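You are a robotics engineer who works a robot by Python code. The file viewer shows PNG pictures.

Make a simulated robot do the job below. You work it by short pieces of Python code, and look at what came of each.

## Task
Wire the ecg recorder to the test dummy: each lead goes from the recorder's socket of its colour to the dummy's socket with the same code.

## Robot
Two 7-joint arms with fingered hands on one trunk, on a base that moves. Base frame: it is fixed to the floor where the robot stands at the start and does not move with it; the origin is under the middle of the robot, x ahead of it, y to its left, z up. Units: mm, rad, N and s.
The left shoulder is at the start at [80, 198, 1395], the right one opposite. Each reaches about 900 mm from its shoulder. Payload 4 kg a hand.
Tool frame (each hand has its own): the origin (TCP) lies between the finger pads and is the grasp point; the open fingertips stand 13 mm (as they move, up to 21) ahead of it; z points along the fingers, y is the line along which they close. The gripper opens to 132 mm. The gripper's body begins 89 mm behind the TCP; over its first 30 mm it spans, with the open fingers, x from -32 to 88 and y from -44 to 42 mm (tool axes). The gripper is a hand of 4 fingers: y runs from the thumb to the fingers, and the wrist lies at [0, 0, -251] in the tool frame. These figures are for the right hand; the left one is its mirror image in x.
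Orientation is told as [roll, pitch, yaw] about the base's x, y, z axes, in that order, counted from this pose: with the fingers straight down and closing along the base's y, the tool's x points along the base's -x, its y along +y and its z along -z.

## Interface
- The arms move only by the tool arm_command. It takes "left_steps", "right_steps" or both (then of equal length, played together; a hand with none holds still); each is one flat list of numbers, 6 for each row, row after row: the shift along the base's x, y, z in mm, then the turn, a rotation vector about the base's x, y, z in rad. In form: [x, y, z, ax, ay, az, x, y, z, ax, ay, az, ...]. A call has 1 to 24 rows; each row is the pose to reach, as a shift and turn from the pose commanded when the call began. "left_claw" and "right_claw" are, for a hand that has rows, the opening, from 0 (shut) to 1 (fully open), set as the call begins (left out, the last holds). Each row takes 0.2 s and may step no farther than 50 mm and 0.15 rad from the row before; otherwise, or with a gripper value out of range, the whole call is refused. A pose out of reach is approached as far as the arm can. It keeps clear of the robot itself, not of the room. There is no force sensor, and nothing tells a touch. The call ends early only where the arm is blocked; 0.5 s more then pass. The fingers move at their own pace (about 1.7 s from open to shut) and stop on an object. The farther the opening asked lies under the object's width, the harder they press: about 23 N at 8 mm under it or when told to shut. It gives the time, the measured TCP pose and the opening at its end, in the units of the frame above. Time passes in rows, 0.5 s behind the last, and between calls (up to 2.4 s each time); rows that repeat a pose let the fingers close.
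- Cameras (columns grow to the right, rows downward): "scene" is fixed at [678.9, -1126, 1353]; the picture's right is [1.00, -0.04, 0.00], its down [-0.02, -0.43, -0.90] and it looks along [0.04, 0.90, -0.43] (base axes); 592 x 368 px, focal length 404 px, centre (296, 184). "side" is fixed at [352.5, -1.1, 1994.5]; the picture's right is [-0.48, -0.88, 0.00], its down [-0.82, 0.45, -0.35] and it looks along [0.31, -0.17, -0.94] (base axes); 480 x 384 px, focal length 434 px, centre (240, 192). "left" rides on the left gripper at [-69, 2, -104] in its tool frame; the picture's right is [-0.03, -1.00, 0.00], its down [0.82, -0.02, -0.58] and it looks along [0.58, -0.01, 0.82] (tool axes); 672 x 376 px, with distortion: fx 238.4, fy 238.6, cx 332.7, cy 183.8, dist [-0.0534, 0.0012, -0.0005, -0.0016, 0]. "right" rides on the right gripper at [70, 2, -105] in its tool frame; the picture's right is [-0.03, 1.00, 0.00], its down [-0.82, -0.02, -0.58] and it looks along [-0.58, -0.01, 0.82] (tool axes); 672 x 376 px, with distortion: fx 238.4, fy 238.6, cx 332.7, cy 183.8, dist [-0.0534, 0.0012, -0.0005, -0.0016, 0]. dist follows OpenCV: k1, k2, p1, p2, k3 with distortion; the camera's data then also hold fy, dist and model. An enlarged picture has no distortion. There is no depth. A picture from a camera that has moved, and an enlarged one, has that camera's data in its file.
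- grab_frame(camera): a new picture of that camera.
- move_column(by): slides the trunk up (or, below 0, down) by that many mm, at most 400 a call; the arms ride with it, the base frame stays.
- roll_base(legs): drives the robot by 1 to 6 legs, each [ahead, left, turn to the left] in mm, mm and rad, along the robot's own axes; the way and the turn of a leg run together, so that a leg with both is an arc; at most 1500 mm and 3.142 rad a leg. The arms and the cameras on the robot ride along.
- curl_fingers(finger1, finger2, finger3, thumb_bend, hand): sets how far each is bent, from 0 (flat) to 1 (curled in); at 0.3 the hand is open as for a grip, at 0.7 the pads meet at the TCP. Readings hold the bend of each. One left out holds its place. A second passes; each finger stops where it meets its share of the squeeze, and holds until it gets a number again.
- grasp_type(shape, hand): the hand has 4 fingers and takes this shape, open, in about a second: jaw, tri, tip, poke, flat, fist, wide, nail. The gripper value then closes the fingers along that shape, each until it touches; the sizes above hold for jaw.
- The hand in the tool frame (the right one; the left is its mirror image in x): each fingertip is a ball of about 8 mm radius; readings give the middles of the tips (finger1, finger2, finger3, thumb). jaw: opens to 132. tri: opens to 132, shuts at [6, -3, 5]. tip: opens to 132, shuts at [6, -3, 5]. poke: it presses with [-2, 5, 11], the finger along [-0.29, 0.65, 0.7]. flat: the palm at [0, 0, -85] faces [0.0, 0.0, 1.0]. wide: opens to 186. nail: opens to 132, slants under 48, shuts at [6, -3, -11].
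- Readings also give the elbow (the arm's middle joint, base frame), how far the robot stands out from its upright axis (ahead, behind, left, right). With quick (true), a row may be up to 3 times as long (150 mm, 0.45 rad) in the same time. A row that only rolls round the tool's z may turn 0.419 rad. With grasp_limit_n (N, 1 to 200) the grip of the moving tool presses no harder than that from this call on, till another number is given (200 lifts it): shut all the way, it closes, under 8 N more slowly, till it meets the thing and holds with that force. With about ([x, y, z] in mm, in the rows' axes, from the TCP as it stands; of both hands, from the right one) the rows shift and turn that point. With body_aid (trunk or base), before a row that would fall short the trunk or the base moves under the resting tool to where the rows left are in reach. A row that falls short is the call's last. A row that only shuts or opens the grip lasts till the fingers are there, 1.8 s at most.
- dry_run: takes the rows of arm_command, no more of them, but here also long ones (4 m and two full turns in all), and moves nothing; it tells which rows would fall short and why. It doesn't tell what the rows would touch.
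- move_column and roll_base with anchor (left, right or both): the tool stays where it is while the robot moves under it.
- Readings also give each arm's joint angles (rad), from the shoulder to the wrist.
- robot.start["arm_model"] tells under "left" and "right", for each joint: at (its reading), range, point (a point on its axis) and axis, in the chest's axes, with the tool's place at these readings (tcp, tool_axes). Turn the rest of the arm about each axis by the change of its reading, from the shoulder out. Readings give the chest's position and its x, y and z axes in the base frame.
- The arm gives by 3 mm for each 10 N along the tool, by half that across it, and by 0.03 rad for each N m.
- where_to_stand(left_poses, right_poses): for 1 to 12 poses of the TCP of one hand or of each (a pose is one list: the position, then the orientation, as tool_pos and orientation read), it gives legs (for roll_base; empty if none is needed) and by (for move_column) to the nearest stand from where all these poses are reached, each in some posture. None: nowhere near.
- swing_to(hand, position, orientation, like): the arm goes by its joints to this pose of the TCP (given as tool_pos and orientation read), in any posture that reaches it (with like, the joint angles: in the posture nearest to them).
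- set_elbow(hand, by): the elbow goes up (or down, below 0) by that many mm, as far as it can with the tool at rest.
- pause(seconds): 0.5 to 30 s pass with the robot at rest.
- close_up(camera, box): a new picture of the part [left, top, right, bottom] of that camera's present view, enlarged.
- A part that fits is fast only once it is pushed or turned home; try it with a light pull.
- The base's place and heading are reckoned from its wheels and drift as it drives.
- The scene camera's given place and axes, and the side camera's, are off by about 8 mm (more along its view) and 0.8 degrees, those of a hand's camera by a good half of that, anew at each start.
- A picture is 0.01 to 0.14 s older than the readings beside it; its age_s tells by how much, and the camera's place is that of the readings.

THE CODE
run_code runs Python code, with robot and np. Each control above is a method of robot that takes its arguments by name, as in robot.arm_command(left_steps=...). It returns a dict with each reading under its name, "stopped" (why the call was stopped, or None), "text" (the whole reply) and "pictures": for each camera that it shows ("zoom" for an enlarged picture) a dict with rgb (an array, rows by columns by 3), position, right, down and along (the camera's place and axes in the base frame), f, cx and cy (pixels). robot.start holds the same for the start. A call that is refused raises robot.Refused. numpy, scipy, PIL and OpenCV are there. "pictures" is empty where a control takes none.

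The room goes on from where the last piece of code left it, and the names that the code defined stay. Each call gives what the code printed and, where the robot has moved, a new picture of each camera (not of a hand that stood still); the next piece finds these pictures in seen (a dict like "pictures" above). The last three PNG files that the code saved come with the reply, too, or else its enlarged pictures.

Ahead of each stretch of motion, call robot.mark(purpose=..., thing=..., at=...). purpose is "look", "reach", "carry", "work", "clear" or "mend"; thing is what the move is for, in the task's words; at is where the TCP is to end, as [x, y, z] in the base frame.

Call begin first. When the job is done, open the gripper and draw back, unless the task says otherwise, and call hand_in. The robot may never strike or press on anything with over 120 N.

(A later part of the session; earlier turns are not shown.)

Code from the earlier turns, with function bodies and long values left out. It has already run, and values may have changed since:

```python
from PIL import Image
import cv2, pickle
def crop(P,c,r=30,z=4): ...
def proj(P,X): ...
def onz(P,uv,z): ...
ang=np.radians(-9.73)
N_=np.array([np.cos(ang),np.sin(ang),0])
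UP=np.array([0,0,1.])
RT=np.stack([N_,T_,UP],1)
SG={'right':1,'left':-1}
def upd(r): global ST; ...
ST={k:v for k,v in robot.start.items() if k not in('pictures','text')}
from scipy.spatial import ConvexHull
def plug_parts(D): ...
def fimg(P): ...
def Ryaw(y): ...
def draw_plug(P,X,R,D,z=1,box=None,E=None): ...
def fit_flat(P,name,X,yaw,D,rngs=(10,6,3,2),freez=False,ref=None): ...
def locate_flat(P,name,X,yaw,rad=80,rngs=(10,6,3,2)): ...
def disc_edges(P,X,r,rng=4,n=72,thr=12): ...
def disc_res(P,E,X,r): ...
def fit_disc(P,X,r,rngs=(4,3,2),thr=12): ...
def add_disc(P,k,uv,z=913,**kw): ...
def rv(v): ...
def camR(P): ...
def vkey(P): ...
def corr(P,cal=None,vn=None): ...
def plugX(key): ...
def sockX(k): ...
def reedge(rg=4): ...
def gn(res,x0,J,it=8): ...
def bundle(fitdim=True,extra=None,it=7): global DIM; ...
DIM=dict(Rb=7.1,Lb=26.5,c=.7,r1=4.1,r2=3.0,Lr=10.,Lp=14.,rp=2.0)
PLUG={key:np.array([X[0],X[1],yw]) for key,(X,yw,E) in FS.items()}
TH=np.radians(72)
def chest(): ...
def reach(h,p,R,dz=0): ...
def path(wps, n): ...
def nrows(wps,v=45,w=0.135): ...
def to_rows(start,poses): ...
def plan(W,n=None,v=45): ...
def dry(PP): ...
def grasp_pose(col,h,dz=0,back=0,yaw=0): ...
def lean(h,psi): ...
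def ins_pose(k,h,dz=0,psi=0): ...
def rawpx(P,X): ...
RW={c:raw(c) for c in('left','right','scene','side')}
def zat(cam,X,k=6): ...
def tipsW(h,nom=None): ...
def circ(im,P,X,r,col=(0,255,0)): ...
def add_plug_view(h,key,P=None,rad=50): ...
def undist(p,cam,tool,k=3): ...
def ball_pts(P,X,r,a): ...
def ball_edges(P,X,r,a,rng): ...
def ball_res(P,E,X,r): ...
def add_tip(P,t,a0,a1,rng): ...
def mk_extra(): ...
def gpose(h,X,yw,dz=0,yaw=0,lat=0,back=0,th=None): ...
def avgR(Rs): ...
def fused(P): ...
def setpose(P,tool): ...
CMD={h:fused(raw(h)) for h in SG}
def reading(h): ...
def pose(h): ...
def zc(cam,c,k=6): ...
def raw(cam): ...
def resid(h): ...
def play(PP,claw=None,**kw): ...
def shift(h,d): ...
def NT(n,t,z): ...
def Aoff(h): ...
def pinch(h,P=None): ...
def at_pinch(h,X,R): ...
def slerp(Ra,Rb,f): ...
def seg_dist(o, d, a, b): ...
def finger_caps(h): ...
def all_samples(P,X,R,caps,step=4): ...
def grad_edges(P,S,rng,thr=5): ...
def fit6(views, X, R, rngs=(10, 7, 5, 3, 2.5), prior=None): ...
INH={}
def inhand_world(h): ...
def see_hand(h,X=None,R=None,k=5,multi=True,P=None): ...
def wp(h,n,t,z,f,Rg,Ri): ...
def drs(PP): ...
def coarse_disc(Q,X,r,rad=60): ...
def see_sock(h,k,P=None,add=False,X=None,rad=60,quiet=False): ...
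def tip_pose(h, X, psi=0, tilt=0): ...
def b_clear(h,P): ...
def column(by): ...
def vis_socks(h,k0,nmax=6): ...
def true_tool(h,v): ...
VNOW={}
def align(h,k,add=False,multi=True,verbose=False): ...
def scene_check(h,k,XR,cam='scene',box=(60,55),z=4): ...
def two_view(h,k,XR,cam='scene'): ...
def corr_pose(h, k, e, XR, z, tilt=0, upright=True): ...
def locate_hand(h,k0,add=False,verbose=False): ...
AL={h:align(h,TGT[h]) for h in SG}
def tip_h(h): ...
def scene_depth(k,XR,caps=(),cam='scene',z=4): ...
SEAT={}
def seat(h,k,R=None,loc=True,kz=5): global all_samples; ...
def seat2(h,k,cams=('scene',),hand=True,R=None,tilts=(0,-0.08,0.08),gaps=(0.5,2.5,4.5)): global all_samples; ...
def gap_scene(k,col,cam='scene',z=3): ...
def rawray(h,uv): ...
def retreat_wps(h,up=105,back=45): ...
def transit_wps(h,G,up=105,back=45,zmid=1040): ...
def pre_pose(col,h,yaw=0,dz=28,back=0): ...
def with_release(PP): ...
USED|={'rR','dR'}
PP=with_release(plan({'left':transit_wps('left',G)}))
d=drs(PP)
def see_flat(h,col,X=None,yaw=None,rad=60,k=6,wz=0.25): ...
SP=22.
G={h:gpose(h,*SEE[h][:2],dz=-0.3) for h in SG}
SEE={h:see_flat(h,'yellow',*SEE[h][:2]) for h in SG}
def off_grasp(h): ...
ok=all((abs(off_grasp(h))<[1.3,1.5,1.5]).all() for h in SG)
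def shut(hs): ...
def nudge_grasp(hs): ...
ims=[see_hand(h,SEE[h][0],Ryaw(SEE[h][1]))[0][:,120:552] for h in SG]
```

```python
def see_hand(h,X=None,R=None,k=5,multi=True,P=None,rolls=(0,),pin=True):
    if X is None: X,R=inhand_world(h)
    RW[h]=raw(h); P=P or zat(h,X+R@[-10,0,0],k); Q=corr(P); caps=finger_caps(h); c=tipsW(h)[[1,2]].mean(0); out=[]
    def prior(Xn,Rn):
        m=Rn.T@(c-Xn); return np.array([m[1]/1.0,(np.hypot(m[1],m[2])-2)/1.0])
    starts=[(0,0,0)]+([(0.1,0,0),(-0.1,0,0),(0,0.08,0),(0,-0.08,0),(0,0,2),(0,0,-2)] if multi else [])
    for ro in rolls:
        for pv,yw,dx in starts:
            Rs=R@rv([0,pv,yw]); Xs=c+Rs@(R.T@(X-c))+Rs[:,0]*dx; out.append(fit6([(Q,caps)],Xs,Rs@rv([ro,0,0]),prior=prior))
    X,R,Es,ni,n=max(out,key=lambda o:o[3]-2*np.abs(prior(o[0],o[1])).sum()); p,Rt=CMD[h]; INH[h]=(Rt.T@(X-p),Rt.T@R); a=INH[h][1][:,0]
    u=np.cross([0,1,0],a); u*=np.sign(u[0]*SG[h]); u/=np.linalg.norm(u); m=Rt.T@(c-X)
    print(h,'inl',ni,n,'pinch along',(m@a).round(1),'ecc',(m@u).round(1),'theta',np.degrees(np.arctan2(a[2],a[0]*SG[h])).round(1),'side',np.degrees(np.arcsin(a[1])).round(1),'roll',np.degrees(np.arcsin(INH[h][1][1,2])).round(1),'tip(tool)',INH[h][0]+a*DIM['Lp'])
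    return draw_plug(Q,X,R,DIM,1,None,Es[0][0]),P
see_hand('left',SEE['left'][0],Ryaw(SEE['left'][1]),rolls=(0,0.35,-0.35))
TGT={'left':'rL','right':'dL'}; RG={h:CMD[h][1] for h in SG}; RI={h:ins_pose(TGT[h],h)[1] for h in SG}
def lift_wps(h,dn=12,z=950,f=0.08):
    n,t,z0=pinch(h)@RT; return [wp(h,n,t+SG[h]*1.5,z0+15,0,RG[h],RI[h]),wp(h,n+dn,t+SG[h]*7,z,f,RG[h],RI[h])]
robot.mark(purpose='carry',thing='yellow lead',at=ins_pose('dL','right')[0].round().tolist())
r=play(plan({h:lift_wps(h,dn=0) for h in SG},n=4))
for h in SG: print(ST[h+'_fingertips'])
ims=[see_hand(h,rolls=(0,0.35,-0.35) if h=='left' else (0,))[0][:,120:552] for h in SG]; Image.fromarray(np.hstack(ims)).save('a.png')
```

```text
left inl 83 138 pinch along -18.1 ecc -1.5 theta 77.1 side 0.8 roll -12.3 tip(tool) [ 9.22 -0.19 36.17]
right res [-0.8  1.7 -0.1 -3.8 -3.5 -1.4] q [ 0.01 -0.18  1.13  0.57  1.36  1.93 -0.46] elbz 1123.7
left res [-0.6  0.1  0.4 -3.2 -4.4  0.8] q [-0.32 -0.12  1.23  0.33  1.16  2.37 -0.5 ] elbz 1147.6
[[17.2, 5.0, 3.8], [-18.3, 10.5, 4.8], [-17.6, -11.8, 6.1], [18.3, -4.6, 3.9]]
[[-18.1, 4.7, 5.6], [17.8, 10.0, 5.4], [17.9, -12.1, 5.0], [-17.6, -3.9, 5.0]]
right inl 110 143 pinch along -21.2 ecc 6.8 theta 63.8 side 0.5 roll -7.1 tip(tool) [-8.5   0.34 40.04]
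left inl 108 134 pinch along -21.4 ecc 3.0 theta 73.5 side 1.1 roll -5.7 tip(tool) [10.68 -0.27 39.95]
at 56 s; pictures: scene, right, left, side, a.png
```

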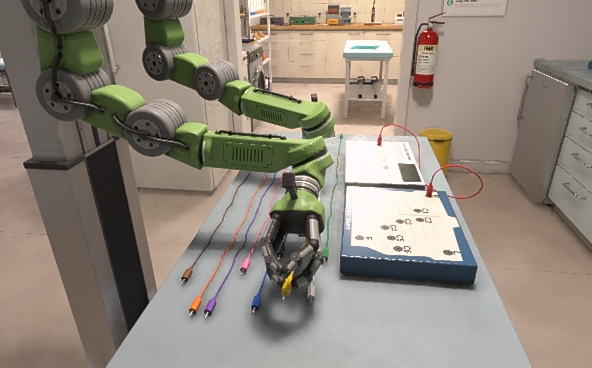

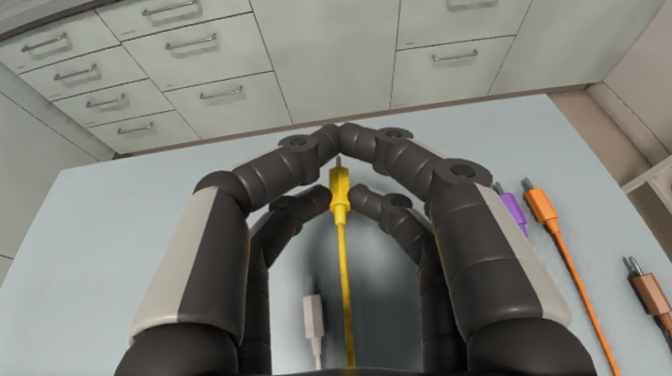

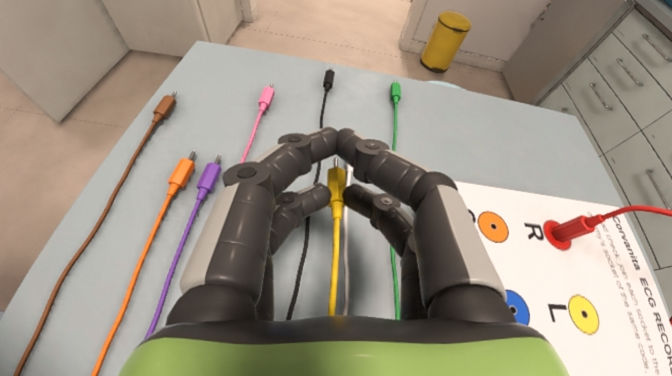

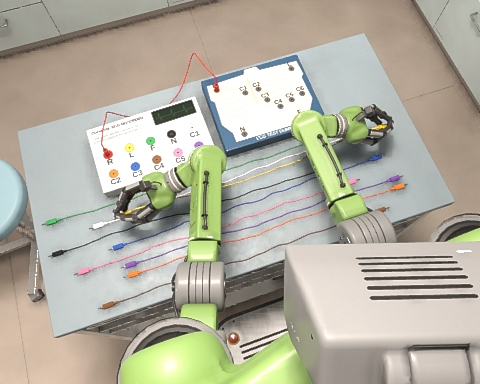

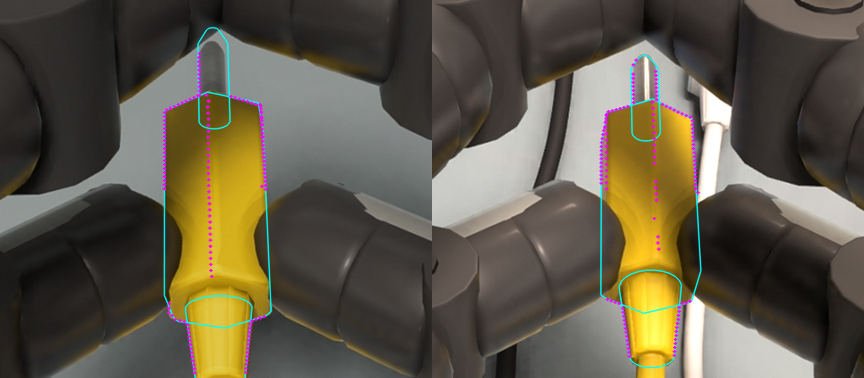

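```python
def sil_samples(P,X,R,D,step=4,parts=(0,1)):
    PP=plug_parts(D); uv=[proj(P,X+v@R.T) for v in PP]; hulls=[ConvexHull(u) for u in uv]; S=[]
    ax=proj(P,X)-proj(P,X-R[:,0]*20); ax/=np.linalg.norm(ax)
    for k in parts:
        hv=hulls[k].vertices; i=hv; j=np.roll(hv,-1); d=uv[k][j]-uv[k][i]; L=np.linalg.norm(d,axis=1); nr=np.stack([d[:,1],-d[:,0]],1)/L[:,None]
        Lw=L*(0.7+1.6*abs(nr@ax)); cs=np.r_[0,np.cumsum(Lw)]; s=np.arange(step/2,cs[-1],step); e=np.searchsorted(cs,s)-1; t=(s-cs[e])/Lw[e]
        p=uv[k][i[e]]+t[:,None]*d[e]; ok=np.ones(len(s),bool)
        for m in range(4):
            if m!=k: ok&=((p+nr[e]*1.5)@hulls[m].equations[:,:2].T+hulls[m].equations[:,2]).max(1)>=0.5
        S.append(np.c_[np.full(len(s),k),i[e],j[e],t,p,nr[e]][ok])
    return np.vstack(S),uv
def see_hand(h,X=None,R=None,k=4.6,multi=True,P=None,rolls=(0,),show=False):
    if X is None: X,R=inhand_world(h)
    RW[h]=raw(h); P=P or zat(h,X+R@[-13,0,0],k); Q=corr(P); caps=finger_caps(h); c=tipsW(h)[[1,2]].mean(0); out=[]; p,Rt=CMD[h]
    def geo(Xn,Rn):
        a=Rt.T@Rn[:,0]; u=np.cross([0,1,0],a); u*=np.sign(u[0]*SG[h])/np.linalg.norm(u); m=Rt.T@(c-Xn); return m@a,m@u,m@np.cross(a,u),np.degrees(np.arctan2(a[2],a[0]*SG[h]))
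    def prior(Xn,Rn):
        al,ec,la,th=geo(Xn,Rn); return np.array([la/1.0,(ec-2)/1.0,(th-72)/3])
    al,ec,la,th=geo(X,R); yax=Rt[:,1]*SG[h]
    if abs(ec-2)>2 or abs(th-72)>5:
        R=rv(-yax*np.radians(72-th))@R; u=Rt@np.array([SG[h]*np.sin(TH),0,-np.cos(TH)]); X=c+R[:,0]*21-2*u
    starts=[(0,0,0)]+([(0.07,0,0),(-0.07,0,0),(0,0.08,0),(0,-0.08,0),(0,0,1.5),(0,0,-1.5),(0,0,3),(0,0,-3)] if multi else [])
    for ro in rolls:
        for pv,yw,dx in starts:
            Rs=R@rv([0,pv,yw]); Xs=c+Rs@(R.T@(X-c))+Rs[:,0]*dx; out.append(fit6([(Q,caps)],Xs,Rs@rv([ro,0,0]),prior=prior))
    sc=lambda o:o[3]-0.3*(o[4]-o[3])-1.5*(prior(o[0],o[1])**2).sum()
    out.sort(key=sc,reverse=True)
    if show: print([(int(o[3]),np.round(geo(o[0],o[1]),1).tolist()) for o in out[:5]])
    X,R,Es,ni,n=out[0]; INH[h]=(Rt.T@(X-p),Rt.T@R); a=INH[h][1][:,0]; al,ec,la,th=geo(X,R)
    print(h,f'inl {ni}/{n} along {al:.1f} ecc {ec:.1f} theta {th:.1f} side {np.degrees(np.arcsin(a[1])):.1f} roll {np.degrees(np.arcsin(INH[h][1][1,2])):.0f} tip',INH[h][0]+a*DIM['Lp'])
    return draw_plug(Q,X,R,DIM,1,None,Es[0][0]),P
ims=[see_hand(h,show=True)[0][:,170:502] for h in SG]; Image.fromarray(cv2.resize(np.hstack(ims),None,fx=1.5,fy=1.5)).save('a.png')
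WC={'left':[(850,270,1040,.55),(985,275,1045,1)],'right':[(860,-440,1040,.55),(1015,-365,1035,1)]}
W={h:[wp(h,*w,RG[h],RI[h]) for w in WC[h]]+[tip_pose(h,sockX(TGT[h])+[0,0,z]) for z in (30,7)] for h in SG}
PP=plan(W); print(len(PP['left']),drs(PP))
```

```text
[(117, [-19.5, 1.6, -0.7, 72.5]), (117, [-19.5, 1.6, -0.7, 72.5]), (117, [-19.5, 1.6, -0.7, 72.5]), (117, [-19.5, 1.6, -0.7, 72.5]), (117, [-19.5, 1.6, -0.6, 72.5])]
right inl 117/146 along -19.5 ecc 1.6 theta 72.5 side 0.3 roll -3 tip [-9.42  0.15 37.88]
[(133, [-21.6, 3.5, 0.1, 72.9]), (133, [-21.6, 3.5, 0.1, 72.9]), (133, [-21.7, 3.5, 0.1, 72.9]), (133, [-21.7, 3.5, 0.1, 72.9]), (133, [-21.7, 3.5, 0.1, 72.9])]
left inl 133/155 along -21.6 ecc 3.5 theta 72.9 side 1.2 roll -6 tip [10.74 -0.26 40.3 ]
21 ['every row is in reach']
at 56 s; pictures: scene, side, a.png
```

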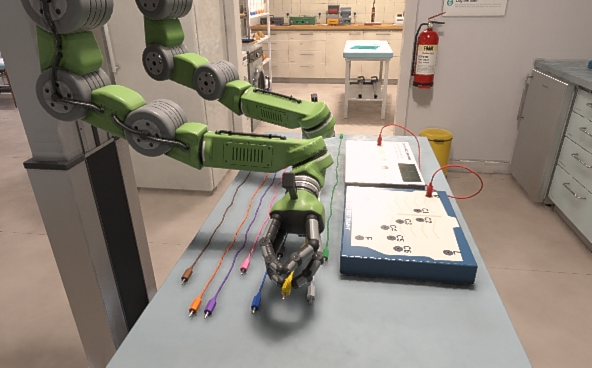

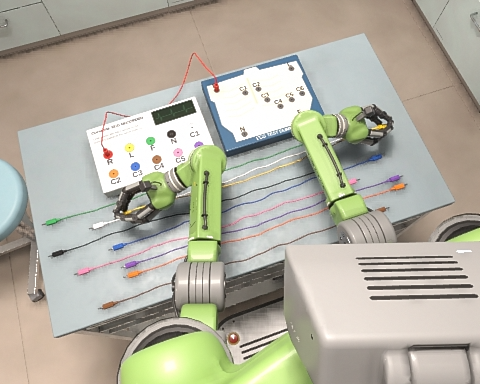

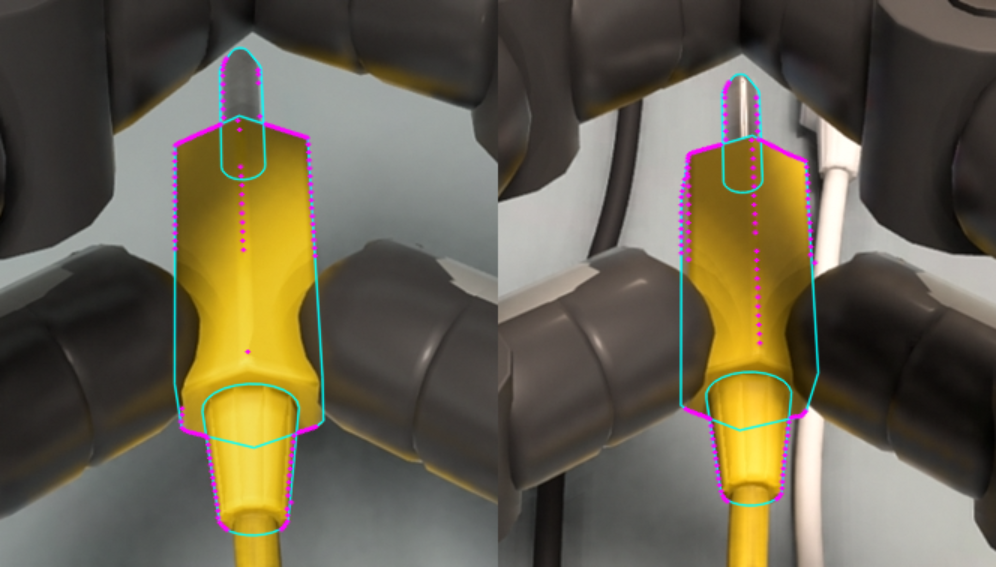

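```python
WC={'left':[(850,215,1050,.55),(1010,165,1060,1)],'right':[(860,-440,1045,.55),(1062,-372,1035,1)]}
def carry(WC,zs=(32,7),psi={'left':0,'right':0},force=False):
    W={h:[wp(h,*w,RG[h],RI[h]) for w in WC[h]] for h in WC}
    PP=plan(W); W2={h:[W[h][-1]]+[tip_pose(h,sockX(TGT[h])+[0,0,z],psi[h]) for z in zs] for h in WC}; n2=max(nrows(w,30) for w in W2.values())
    PP={h:PP[h]+path(W2[h],n2) for h in WC}; d=drs(PP); print(len(next(iter(PP.values()))),d)
    if 'every row' in d[0] or force: play(PP); return True
    return False
def show_align(multi=True,hs=None):
    global AL
    hs=hs or list(SG)
    for h in hs: AL[h]=align(h,TGT[h],multi=multi); print('   B clear',b_clear(h,true_tool(h,VNOW[h])))
    Image.fromarray(np.hstack([AL[h][2][:,150:522] for h in hs])).save('a.png')
if carry(WC): show_align()
```

```text
22 ['every row is in reach']
left res [-1.6  1.   1.  -7.2 -1.8  2.2] q [0.06 0.38 0.44 1.2  2.41 2.12 0.79] elbz 1111.3
right res [ 1.1 -0.4 -0.8  7.1  2.4 -6.1] q [0.14 0.91 0.12 0.7  2.66 1.71 0.91] elbz 1197.9
right dC2 dC3 dC1 vn [-0.   0.2 -1.4  7.9  3.1 -6.1] read [ 1.1 -0.4 -0.8]
right inl 143/160 along -20.3 ecc 1.8 theta 72.0 side 0.1 roll -4 tip [-9.44  0.12 38.07]
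   TIP-SOCK (n,t,z) [-0.12  0.27  5.35] axis [-0.014, 0.004]
   B clear [2.9 2.4]
left rC3 rC2 rC4 rN vn [-1.9  0.2  0.3 -6.8 -2.5  1.1] read [-1.6  1.   1. ]
left inl 116/150 along -22.3 ecc 5.1 theta 71.5 side 0.6 roll -9 tip [11.78 -0.7  40.84]
   TIP-SOCK (n,t,z) [-0.62  0.09  7.14] axis [-0.021, 0.004]
   B clear [2.7 3.6]
at 61 s; pictures: scene, right, left, side, a.png
```

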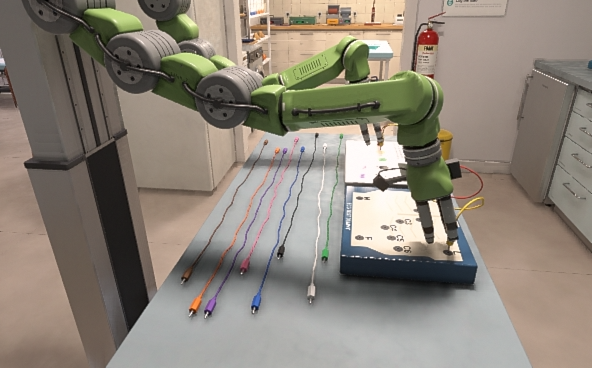

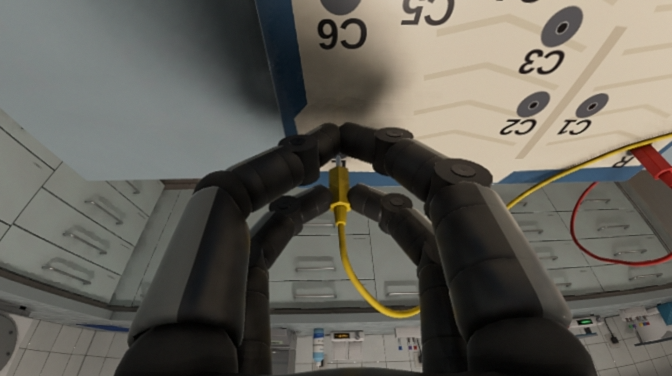

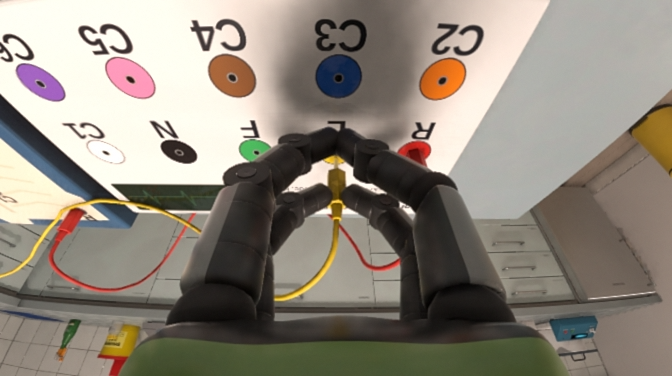

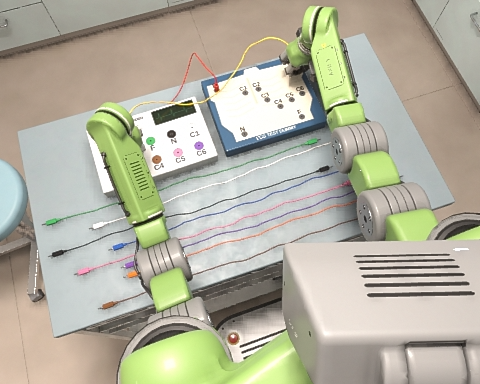

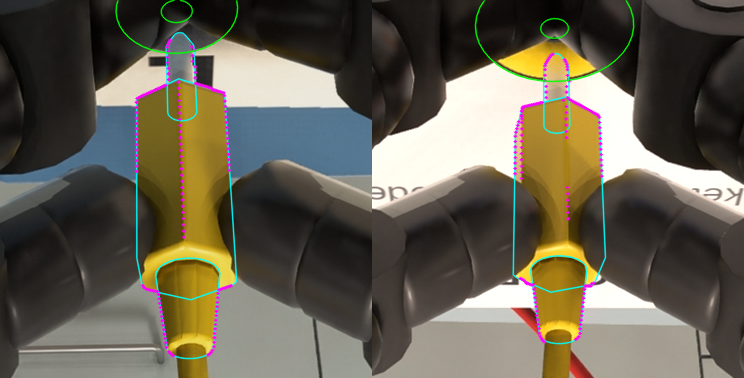

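```python
TV={h:two_view(h,TGT[h],AL[h][1]) for h in SG}
Image.fromarray(np.hstack([TV[h][2] for h in SG])).save('a.png')
```

```text
2view right 32 TIP-SOCK [-0.03  0.25  5.25] axis [-0.018, 0.004] disc px [0.04 0.18]
   2view left 37 TIP-SOCK [-0.23  0.1   6.77] axis [-0.023, 0.003] disc px [-0.05 -0.05]
at 61 s; pictures: a.png
```

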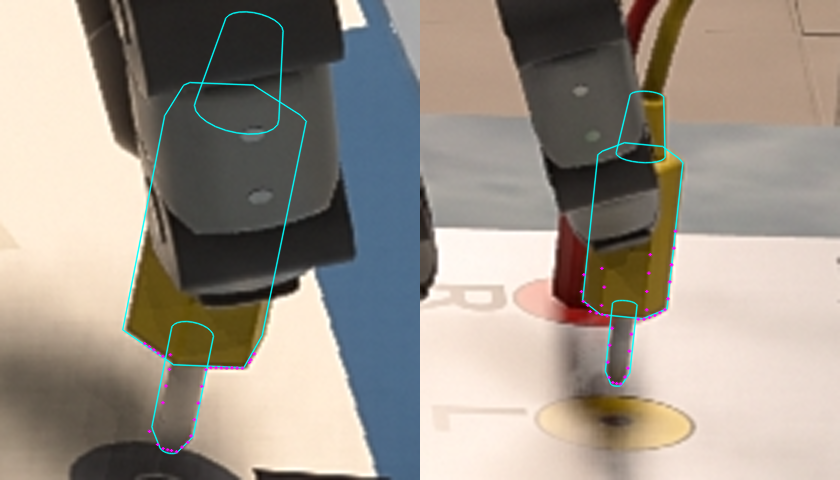

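```python
def press(E0,zs=(2.5,-1,-5,-9,-13,-16.5,-19.5,-22),dith=0.7):
    PP={}
    for h in E0:
        rows=[]
        for i,z in enumerate(zs):
            p,R=corr_pose(h,TGT[h],*E0[h][:2],z); d=dith*(-1)**i if -21<z<-12 else 0; rows.append((p+d*N_,R))
        PP[h]=rows
    return play(PP)
def check_seat(col,hs=None,scene=True):
    ims=[]; out={}
    for h in hs or list(SG):
        k=TGT[h]; g,im=seat(h,k); out[h]=g; ims.append(im); print('   tips',tip_h(h))
        if scene: ims.append(gap_scene(k,col)[1])
    Image.fromarray(np.hstack(ims)).save('a.png'); return out
robot.mark(purpose='work',thing='yellow lead into sockets L',at=(CMD['right'][0]-[0,0,20]).round().tolist())
press(TV); check_seat('yellow')
```

```text
right res [ 0.5  0.2  7.1  3.4 -9.5 -6.8] q [0.13 0.9  0.08 0.69 2.7  1.6  0.96] elbz 1184.7
left res [ -0.9  -0.1  10.5  -1.4 -16.3   0.5] q [0.06 0.36 0.39 1.22 2.48 2.   0.86] elbz 1099.1
right dL dC2 dC3 dC1 vn [-0.2  0.4  7.7  2.4 -9.2 -5.5] read [0.5 0.2 7.1]
   SEAT dL gap 2.43 tilt [0.005, -0.001] inl 151 156 [(0.3, 108), (2.4, 151), (2.4, 151), (2.7, 102), (6.7, 43)] pinch (n,t,z) [-2.9 -0.3 22.3]
   tips [ 3.1 14.1 14.6  3.5]
   gap by scene dL 1.1 0.79
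left rL rC3 rC2 rC4 rN vn [ -2.    0.3   9.5  -1.4 -16.7   0.4] read [-0.9 -0.1 10.5]
   SEAT rL gap 2.8 tilt [0.0, -0.007] inl 118 133 [(3.0, 102), (2.8, 117), (2.8, 118), (4.0, 100), (5.8, 46)] pinch (n,t,z) [-6.6  0.2 24.8]
   tips [ 3.2 16.6 16.9  4.1]
   gap by scene rL 2.5 0.84
at 63 s; pictures: scene, right, left, side, a.png
```

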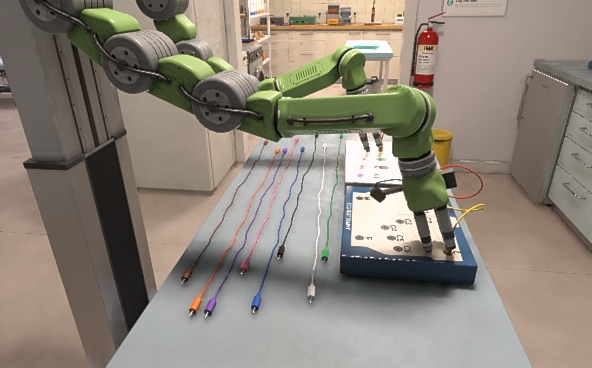

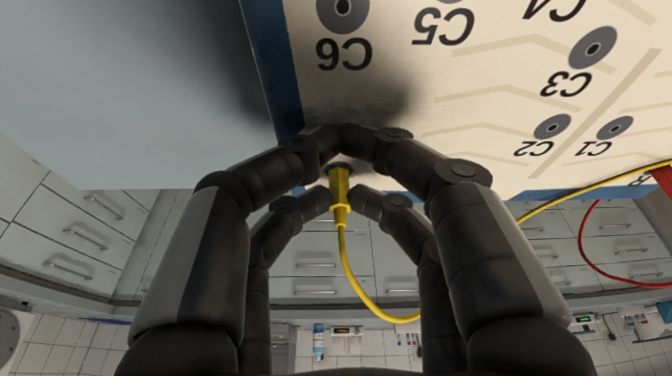

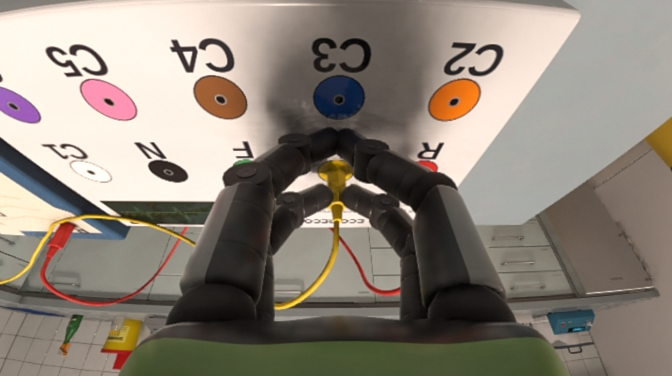

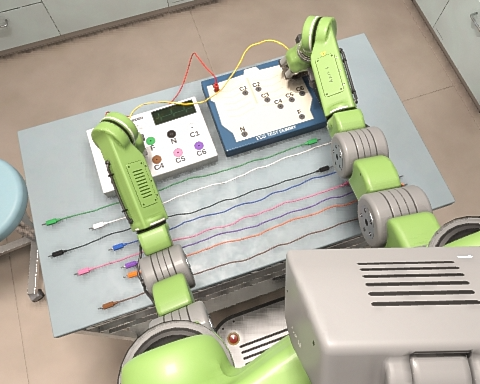

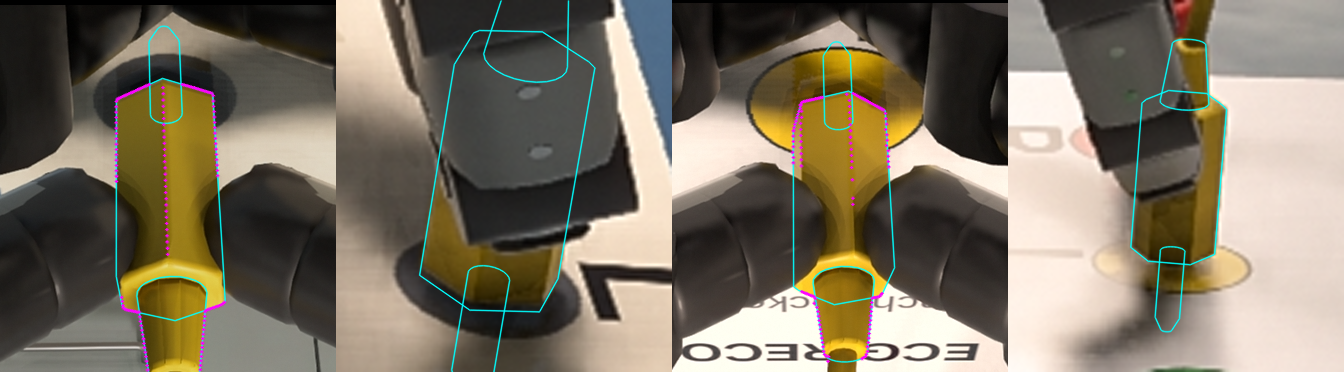

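```python
def curlB(hs):
    for h in hs:
        r=upd(robot.curl_fingers(finger1=1.0,thumb_bend=1.0,hand=h)); print(h,r['stopped'],ST[h+'_fingertips'],ST[h+'_bend'])
curlB(SG); check_seat('yellow')
```

```text
right None [[18.3, 14.2, 4.0], [-18.2, 10.8, 4.4], [-17.7, -11.8, 3.8], [18.4, 12.6, -12.8]] [0.67, 0.69, 0.68, 0.79]
left None [[-18.8, 12.5, 6.1], [17.7, 8.0, 3.9], [17.9, -10.5, 4.0], [-17.2, 5.0, -2.7]] [0.68, 0.7, 0.69, 0.77]
right dC2 dC3 dC1 vn [ 0.   0.5  6.4  2.3 -8.3 -5.4] read [0.5 0.2 7. ]
   SEAT dL gap 0.87 tilt [-0.001, 0.008] inl 71 84 [(0.9, 70), (0.9, 71), (2.6, 35), (5.2, 31), (5.9, 26)] pinch (n,t,z) [-2.7 -0.2 21.1]
   tips [ 2.4 12.8 13.3 24.1]
   gap by scene dL 8.9 0.1
left rC3 rC2 rC4 rN vn [ -1.5   1.    9.   -0.4 -13.1  -1.4] read [-1.1  1.6  9.4]
   SEAT rL gap 1.69 tilt [-0.026, -0.027] inl 92 116 [(2.0, 89), (1.7, 92), (3.4, 80), (5.4, 66), (10.8, 55)] pinch (n,t,z) [-6.2  0.9 24.2]
   tips [ 1.9 16.  16.4 10.9]
   gap by scene rL 1.7 0.57
at 65 s; pictures: scene, right, side, a.png
```

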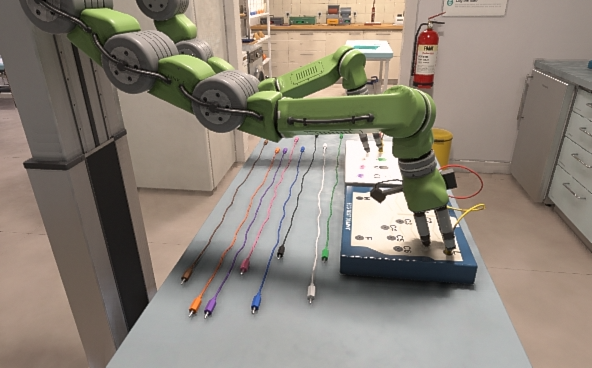

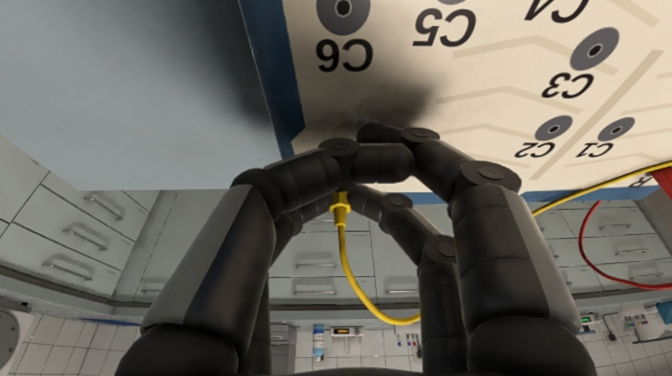

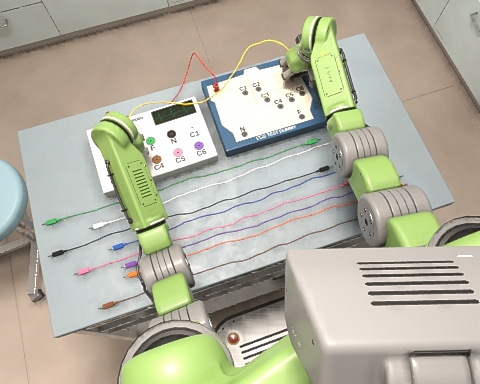

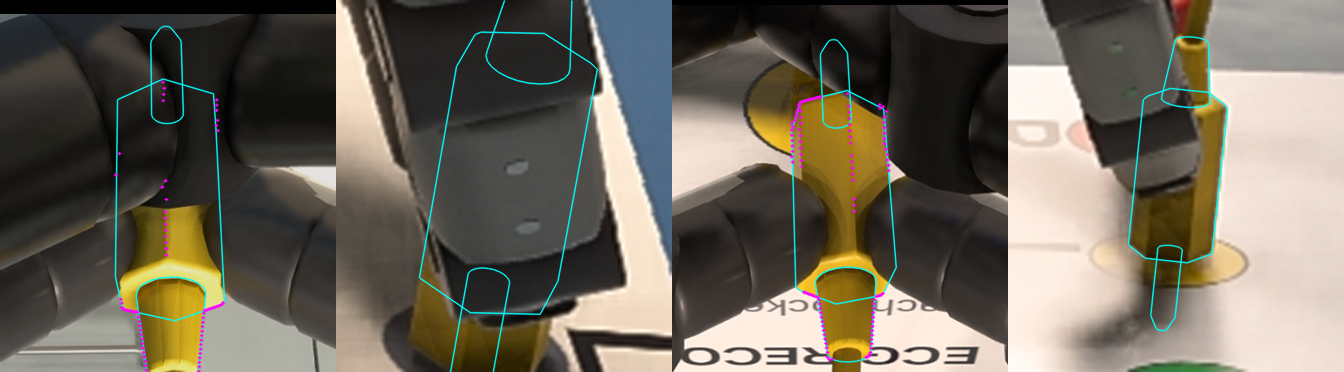

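```python
VFREE={}
def to_shoulder(gaps,psi={'left':0,'right':0},claw=0.17):
    PP={}
    for h in gaps:
        p,R=ins_pose(TGT[h],h,gaps[h]+34.5-SP,psi[h]); v=VFREE[h]; tg=(p-v[:3],R); un=max(VNOW[h][2]-v[2],0)
        PP[h]=[shift(h,[0,0,un*0.5]),shift(h,[0,0,un])]+path([shift(h,[0,0,un]),tg],2)
    return play(PP,claw={h:claw for h in gaps})
VFREE={'right':np.array([0,0.2,-1.4,7.9,3.1,-6.1]),'left':np.array([-1.9,.2,.3,-6.8,-2.5,1.1])}
to_shoulder({'right':0.9,'left':1.7}); check_seat('yellow')
```

```text
right res [ 0.3  1.1  1.5  5.5 -4.4 -8.2] q [0.14 0.9  0.12 0.71 2.68 1.69 0.92] elbz 1193.5
left res [-0.6  1.2  0.1 -0.6 -3.5  6.2] q [0.07 0.39 0.41 1.2  2.46 2.06 0.82] elbz 1106.5
right dC2 dC3 dC1 vn [-0.4  0.6 -0.3  5.1 -4.  -7.6] read [0.3 1.1 1.5]
   SEAT dL gap 0.86 tilt [-0.011, -0.001] inl 139 148 [(0.8, 138), (0.9, 139), (1.5, 113), (1.5, 112), (6.6, 78)] pinch (n,t,z) [-0.8 -0.4 36.9]
   tips [16.7 28.7 29.  20.6]
   gap by scene dL 0.7 1.41
left rL rC3 rC2 rC4 rN rC5 vn [-1.5  0.9  0.4 -1.4 -5.1  5.7] read [-0.6  1.2  0.1]
   SEAT rL gap 2.06 tilt [-0.02, -0.009] inl 185 198 [(1.7, 154), (2.1, 185), (2.1, 185), (2.1, 185), (5.8, 96)] pinch (n,t,z) [ 0.   1.7 36.2]
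   tips [16.6 27.9 28.5 18.4]
   gap by scene rL 1.9 0.8
at 66 s; pictures: scene, right, left, side, a.png
```

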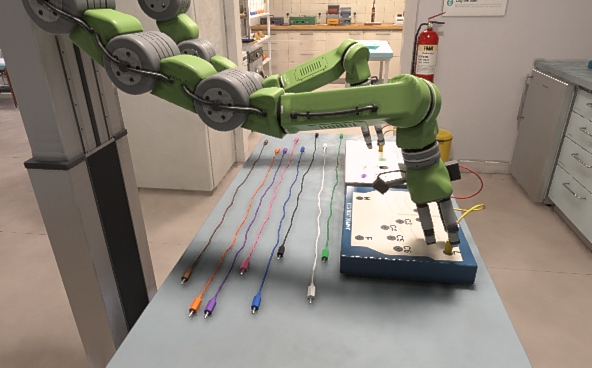

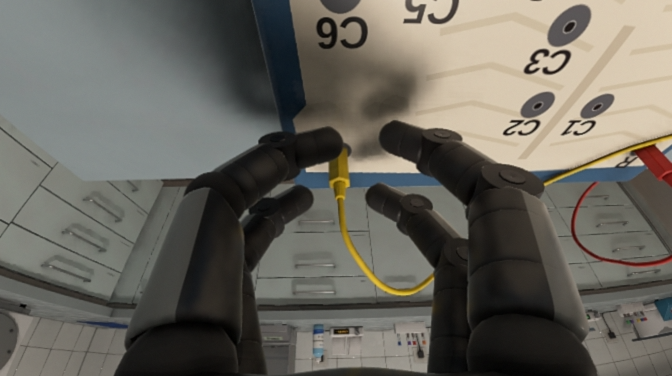

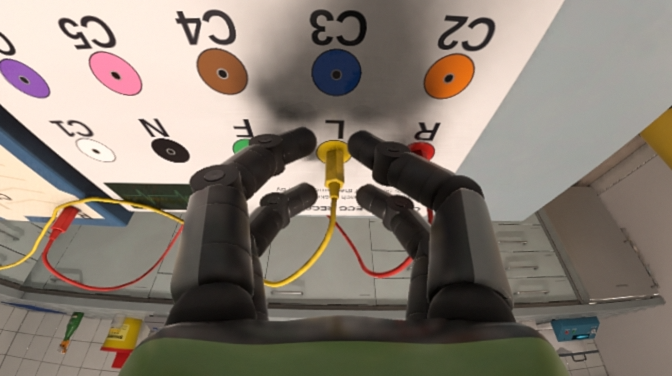

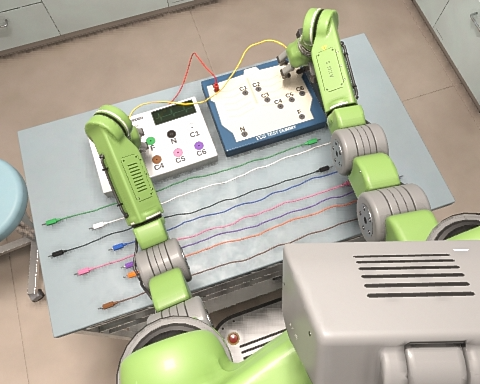

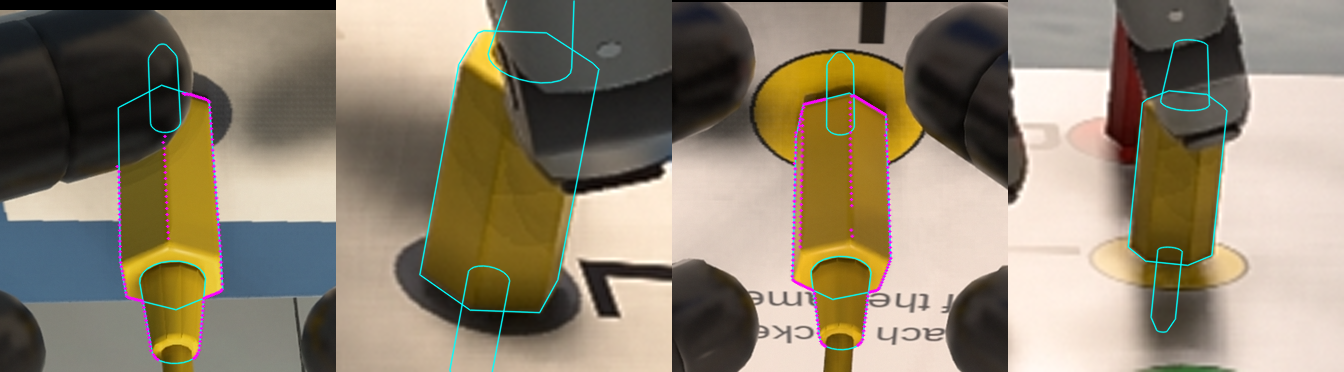

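```python
def pinch_true(h):
    p,R=true_tool(h,VNOW[h]); return p+R@Aoff(h)
def shoulder_push(hs,over=6.):
    PP={}
    for h in hs:
        k=TGT[h]; c=pinch_true(h)-sockX(k); Rp=SEAT[k][1]; u=CMD[h][1][:,1]*[1,1,0]; u/=np.linalg.norm(u); w=np.cross(u,UP)
        cen=-u*(c@u); st=w*(Rp[:,0]@w)*33; dz=c[2]-33.1+over
        PP[h]=[shift(h,cen),shift(h,cen),shift(h,cen+st*0.5-[0,0,dz*0.35]),shift(h,cen+st-[0,0,dz*0.7]),shift(h,cen+st-[0,0,dz])]
    return play(PP,claw={h:0 for h in hs})
shoulder_push(SG); check_seat('yellow')
```

```text
right res [-0.2 -0.1  5.7  0.9 -6.9 -6.7] q [0.14 0.92 0.1  0.68 2.69 1.65 0.94] elbz 1194.7
left res [ -0.7   2.2   6.6  -1.4 -15.4   5.3] q [0.07 0.39 0.4  1.2  2.48 2.03 0.84] elbz 1107.0
right dC2 dC3 dC1 vn [-0.2  0.5  5.   1.  -6.7 -7. ] read [-0.2 -0.1  5.6]
   SEAT dL gap 3.04 tilt [0.007, -0.001] inl 68 71 [(-0.0, 57), (1.5, 59), (3.0, 68), (4.9, 64), (5.0, 62)] pinch (n,t,z) [-1.2  0.  33.2]
   tips [12.6 25.9 24.5 13.8]
   gap by scene dL 0.3 1.43
left rC3 rC2 rC4 rN vn [ -1.1   0.7   6.5  -1.3 -16.8   5.2] read [-0.7  2.2  6.6]
   SEAT rL gap 5.99 tilt [-0.0, 0.0] inl 68 77 [(-0.0, 61), (1.5, 64), (4.0, 65), (5.0, 66), (6.0, 68)] pinch (n,t,z) [ 0.4 -0.7 33.5]
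   tips [14.6 25.8 25.2 14.7]
   gap by scene rL 0.3 0.77
at 72 s; pictures: scene, right, left, side, a.png
```

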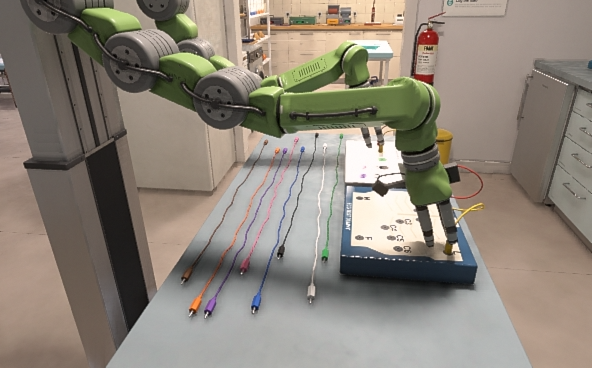

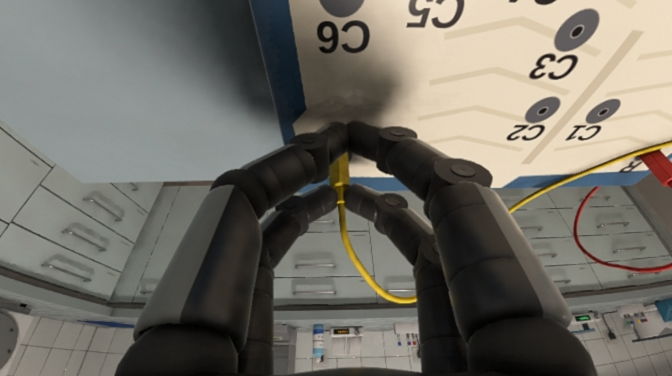

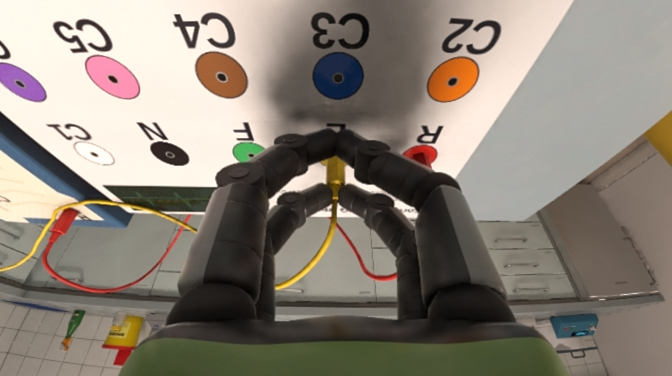

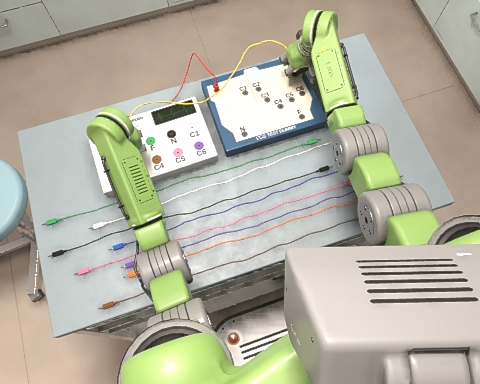

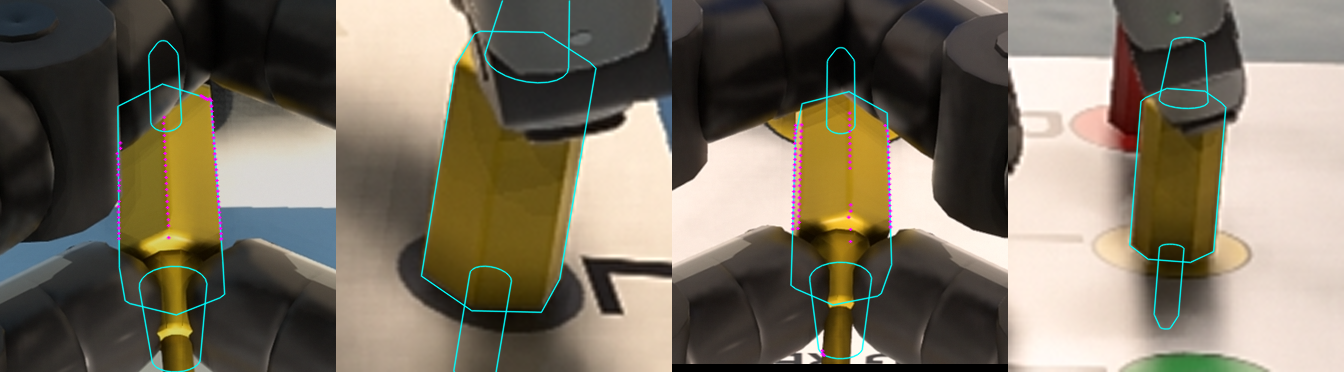

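```python
def pull(hs,extra=3.5):
    PP={}
    for h in hs:
        d=max(VNOW[h][2]-VFREE[h][2],0)+extra; PP[h]=[shift(h,[0,0,d*f]) for f in (0.45,0.8,1)]
    play(PP); out={}
    for h in hs:
        VNOW[h]=locate_hand(h,TGT[h]); out[h]=VFREE[h][2]-VNOW[h][2]; print('   arm held back by',round(out[h],1),'pinch z',(pinch_true(h)-sockX(TGT[h]))[2].round(1))
    return out
pull(SG); g=[gap_scene(TGT[h],'yellow') for h in SG]; Image.fromarray(np.hstack([x[1] for x in g])).save('a.png')
USED|={'rL','dL'}
for k,ps in(('dC2',0),('dC2',.45),('dC2',.6),('dC6',.3),('dF',1.),('dF',1.4)): print(k,ps,round(reach('right',*ins_pose(k,'right',0,ps))[0],2),end='; ')
```

```text
right res [ 2.1  0.  -3.9  5.   9.3 -8.3] q [0.14 0.91 0.11 0.69 2.68 1.69 0.92] elbz 1194.7
left res [ 0.1  1.3 -2.6  0.2 -0.5  5.7] q [0.07 0.38 0.41 1.2  2.46 2.07 0.82] elbz 1107.0
right dC2 dC3 dC1 vn [ 0.5  0.5 -4.   6.2  9.1 -7.6] read [ 2.1 -0.  -3.9]
   arm held back by 2.6 pinch z 33.1
left rC3 rC2 rC4 rN vn [-0.3  0.8 -2.1 -0.8 -0.5  5.6] read [ 0.1  1.4 -2.6]
   arm held back by 2.4 pinch z 34.2
   gap by scene dL 0.9 1.75
   gap by scene rL 0.5 0.7
dC2 0 0.34; dC2 0.45 0.18; dC2 0.6 0.14; dC6 0.3 0.28; dF 1.0 0.36; dF 1.4 0.41;
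at 78 s; pictures: scene, side, a.png
```

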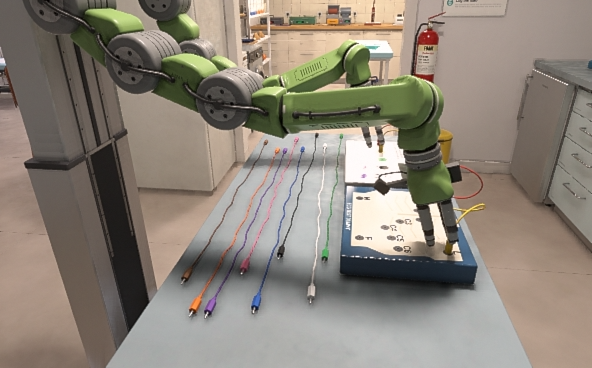

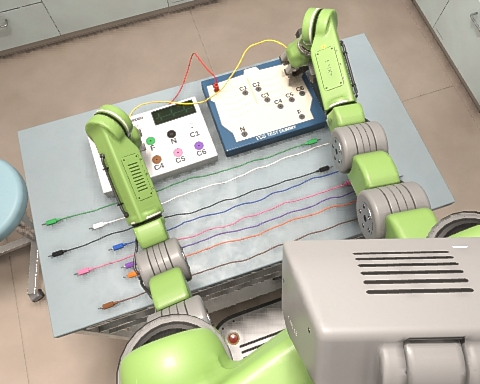

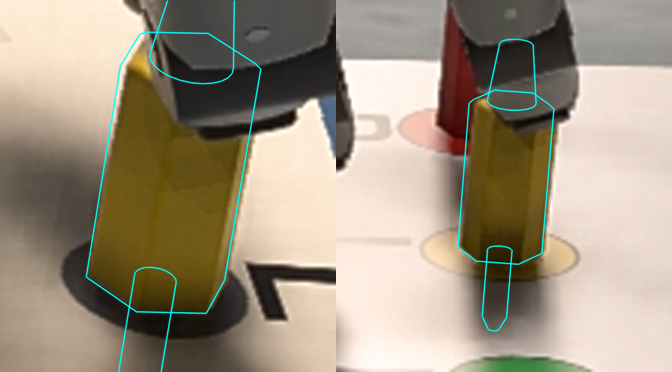

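```python
def leave_and_reach(prev,col,yaws={'left':0,'right':0},up=105,back=45,G=None,claw=0.17,zmid=1040,**kw):
    G=G or {h:pre_pose(col,h,yaws[h],**kw) for h in SG}
    PP=plan({h:transit_wps(h,G[h],up,back,zmid) for h in G}); PP={h:[shift(h,[0,0,-1])]+p for h,p in PP.items()}; d=drs(PP); print(len(next(iter(PP.values()))),d)
    if 'every row' not in d[0]: return False
    h0='right' if 'right' in G else 'left'
    robot.mark(purpose='clear',thing=prev+' lead',at=PP[h0][4][0].round().tolist())
    play({h:p[:5] for h,p in PP.items()},claw={h:claw for h in PP})
    robot.mark(purpose='reach',thing=col+' lead',at=G[h0][0].round().tolist())
    play({h:p[5:] for h,p in PP.items()}); return True
YAW={'left':0,'right':np.radians(5)}
def free_gap(k,col,R=None):
    # released plug, by the scene camera: fit gap and lean
    RW['scene']=raw('scene'); S=sockX(k); Q=corr(zat('scene',S+[0,0,15])); R=SEAT[k][1]; R=rv(np.cross(R[:,0],-UP))@R
    def prior(X,Rn): return np.r_[(X-S)[:2]/0.25,Rn[:2,0]/0.02]
    global all_samples
    _as=all_samples; all_samples=lambda P,X,R,caps,step=4:(lambda s:s[s[:,0]<2])(_as(P,X,R,caps,1.2))
    try: X,Rn,Es,ni,n=max([fit6([(Q,[])],S+[0,0,g],R,rngs=(3,2,1.5),prior=prior) for g in (0,1.5,3)],key=lambda o:o[3])
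    finally: all_samples=_as
    print('  free',k,'gap',(X-S)[2].round(2),'tilt',(Rn[:,0]@RT)[:2].round(3).tolist(),ni,n); return draw_plug(Q,X,Rn,DIM,3,(56,62))
if leave_and_reach('yellow','white',YAW):
    Image.fromarray(np.hstack([free_gap(k,c) for k,c in(('dL','yellow'),('rL','yellow'),('dR','red'),('rR','red'))])).save('a.png')
```

```text
23 ['every row is in reach']
right res [ 0.1  0.8  0.1  2.7  1.7 -8.3] q [0.14 0.67 0.49 0.93 2.35 2.26 0.59] elbz 1189.8
left res [-1.4  1.   1.6 -0.8 -4.3  2.9] q [0.07 0.24 0.8  1.24 2.08 2.6  0.43] elbz 1136.1
right res [-1.6  1.5 -0.3 -4.5 -4.5 -1.7] q [-0.17 -0.12  0.94  0.58  1.29  1.87 -0.42] elbz 1099.0
left res [-1.7 -0.2  0.6  1.   3.3  1.8] q [-0.17 -0.04  1.04  0.31  1.23  2.08 -0.39] elbz 1127.2
  free dL gap 2.95 tilt [-0.01, 0.004] 292 311
  free rL gap 1.2 tilt [-0.006, 0.009] 183 198
  free dR gap -0.19 tilt [-0.003, 0.004] 211 229
  free rR gap 0.64 tilt [-0.005, 0.086] 136 152
at 86 s; pictures: scene, right, left, side, a.png
```

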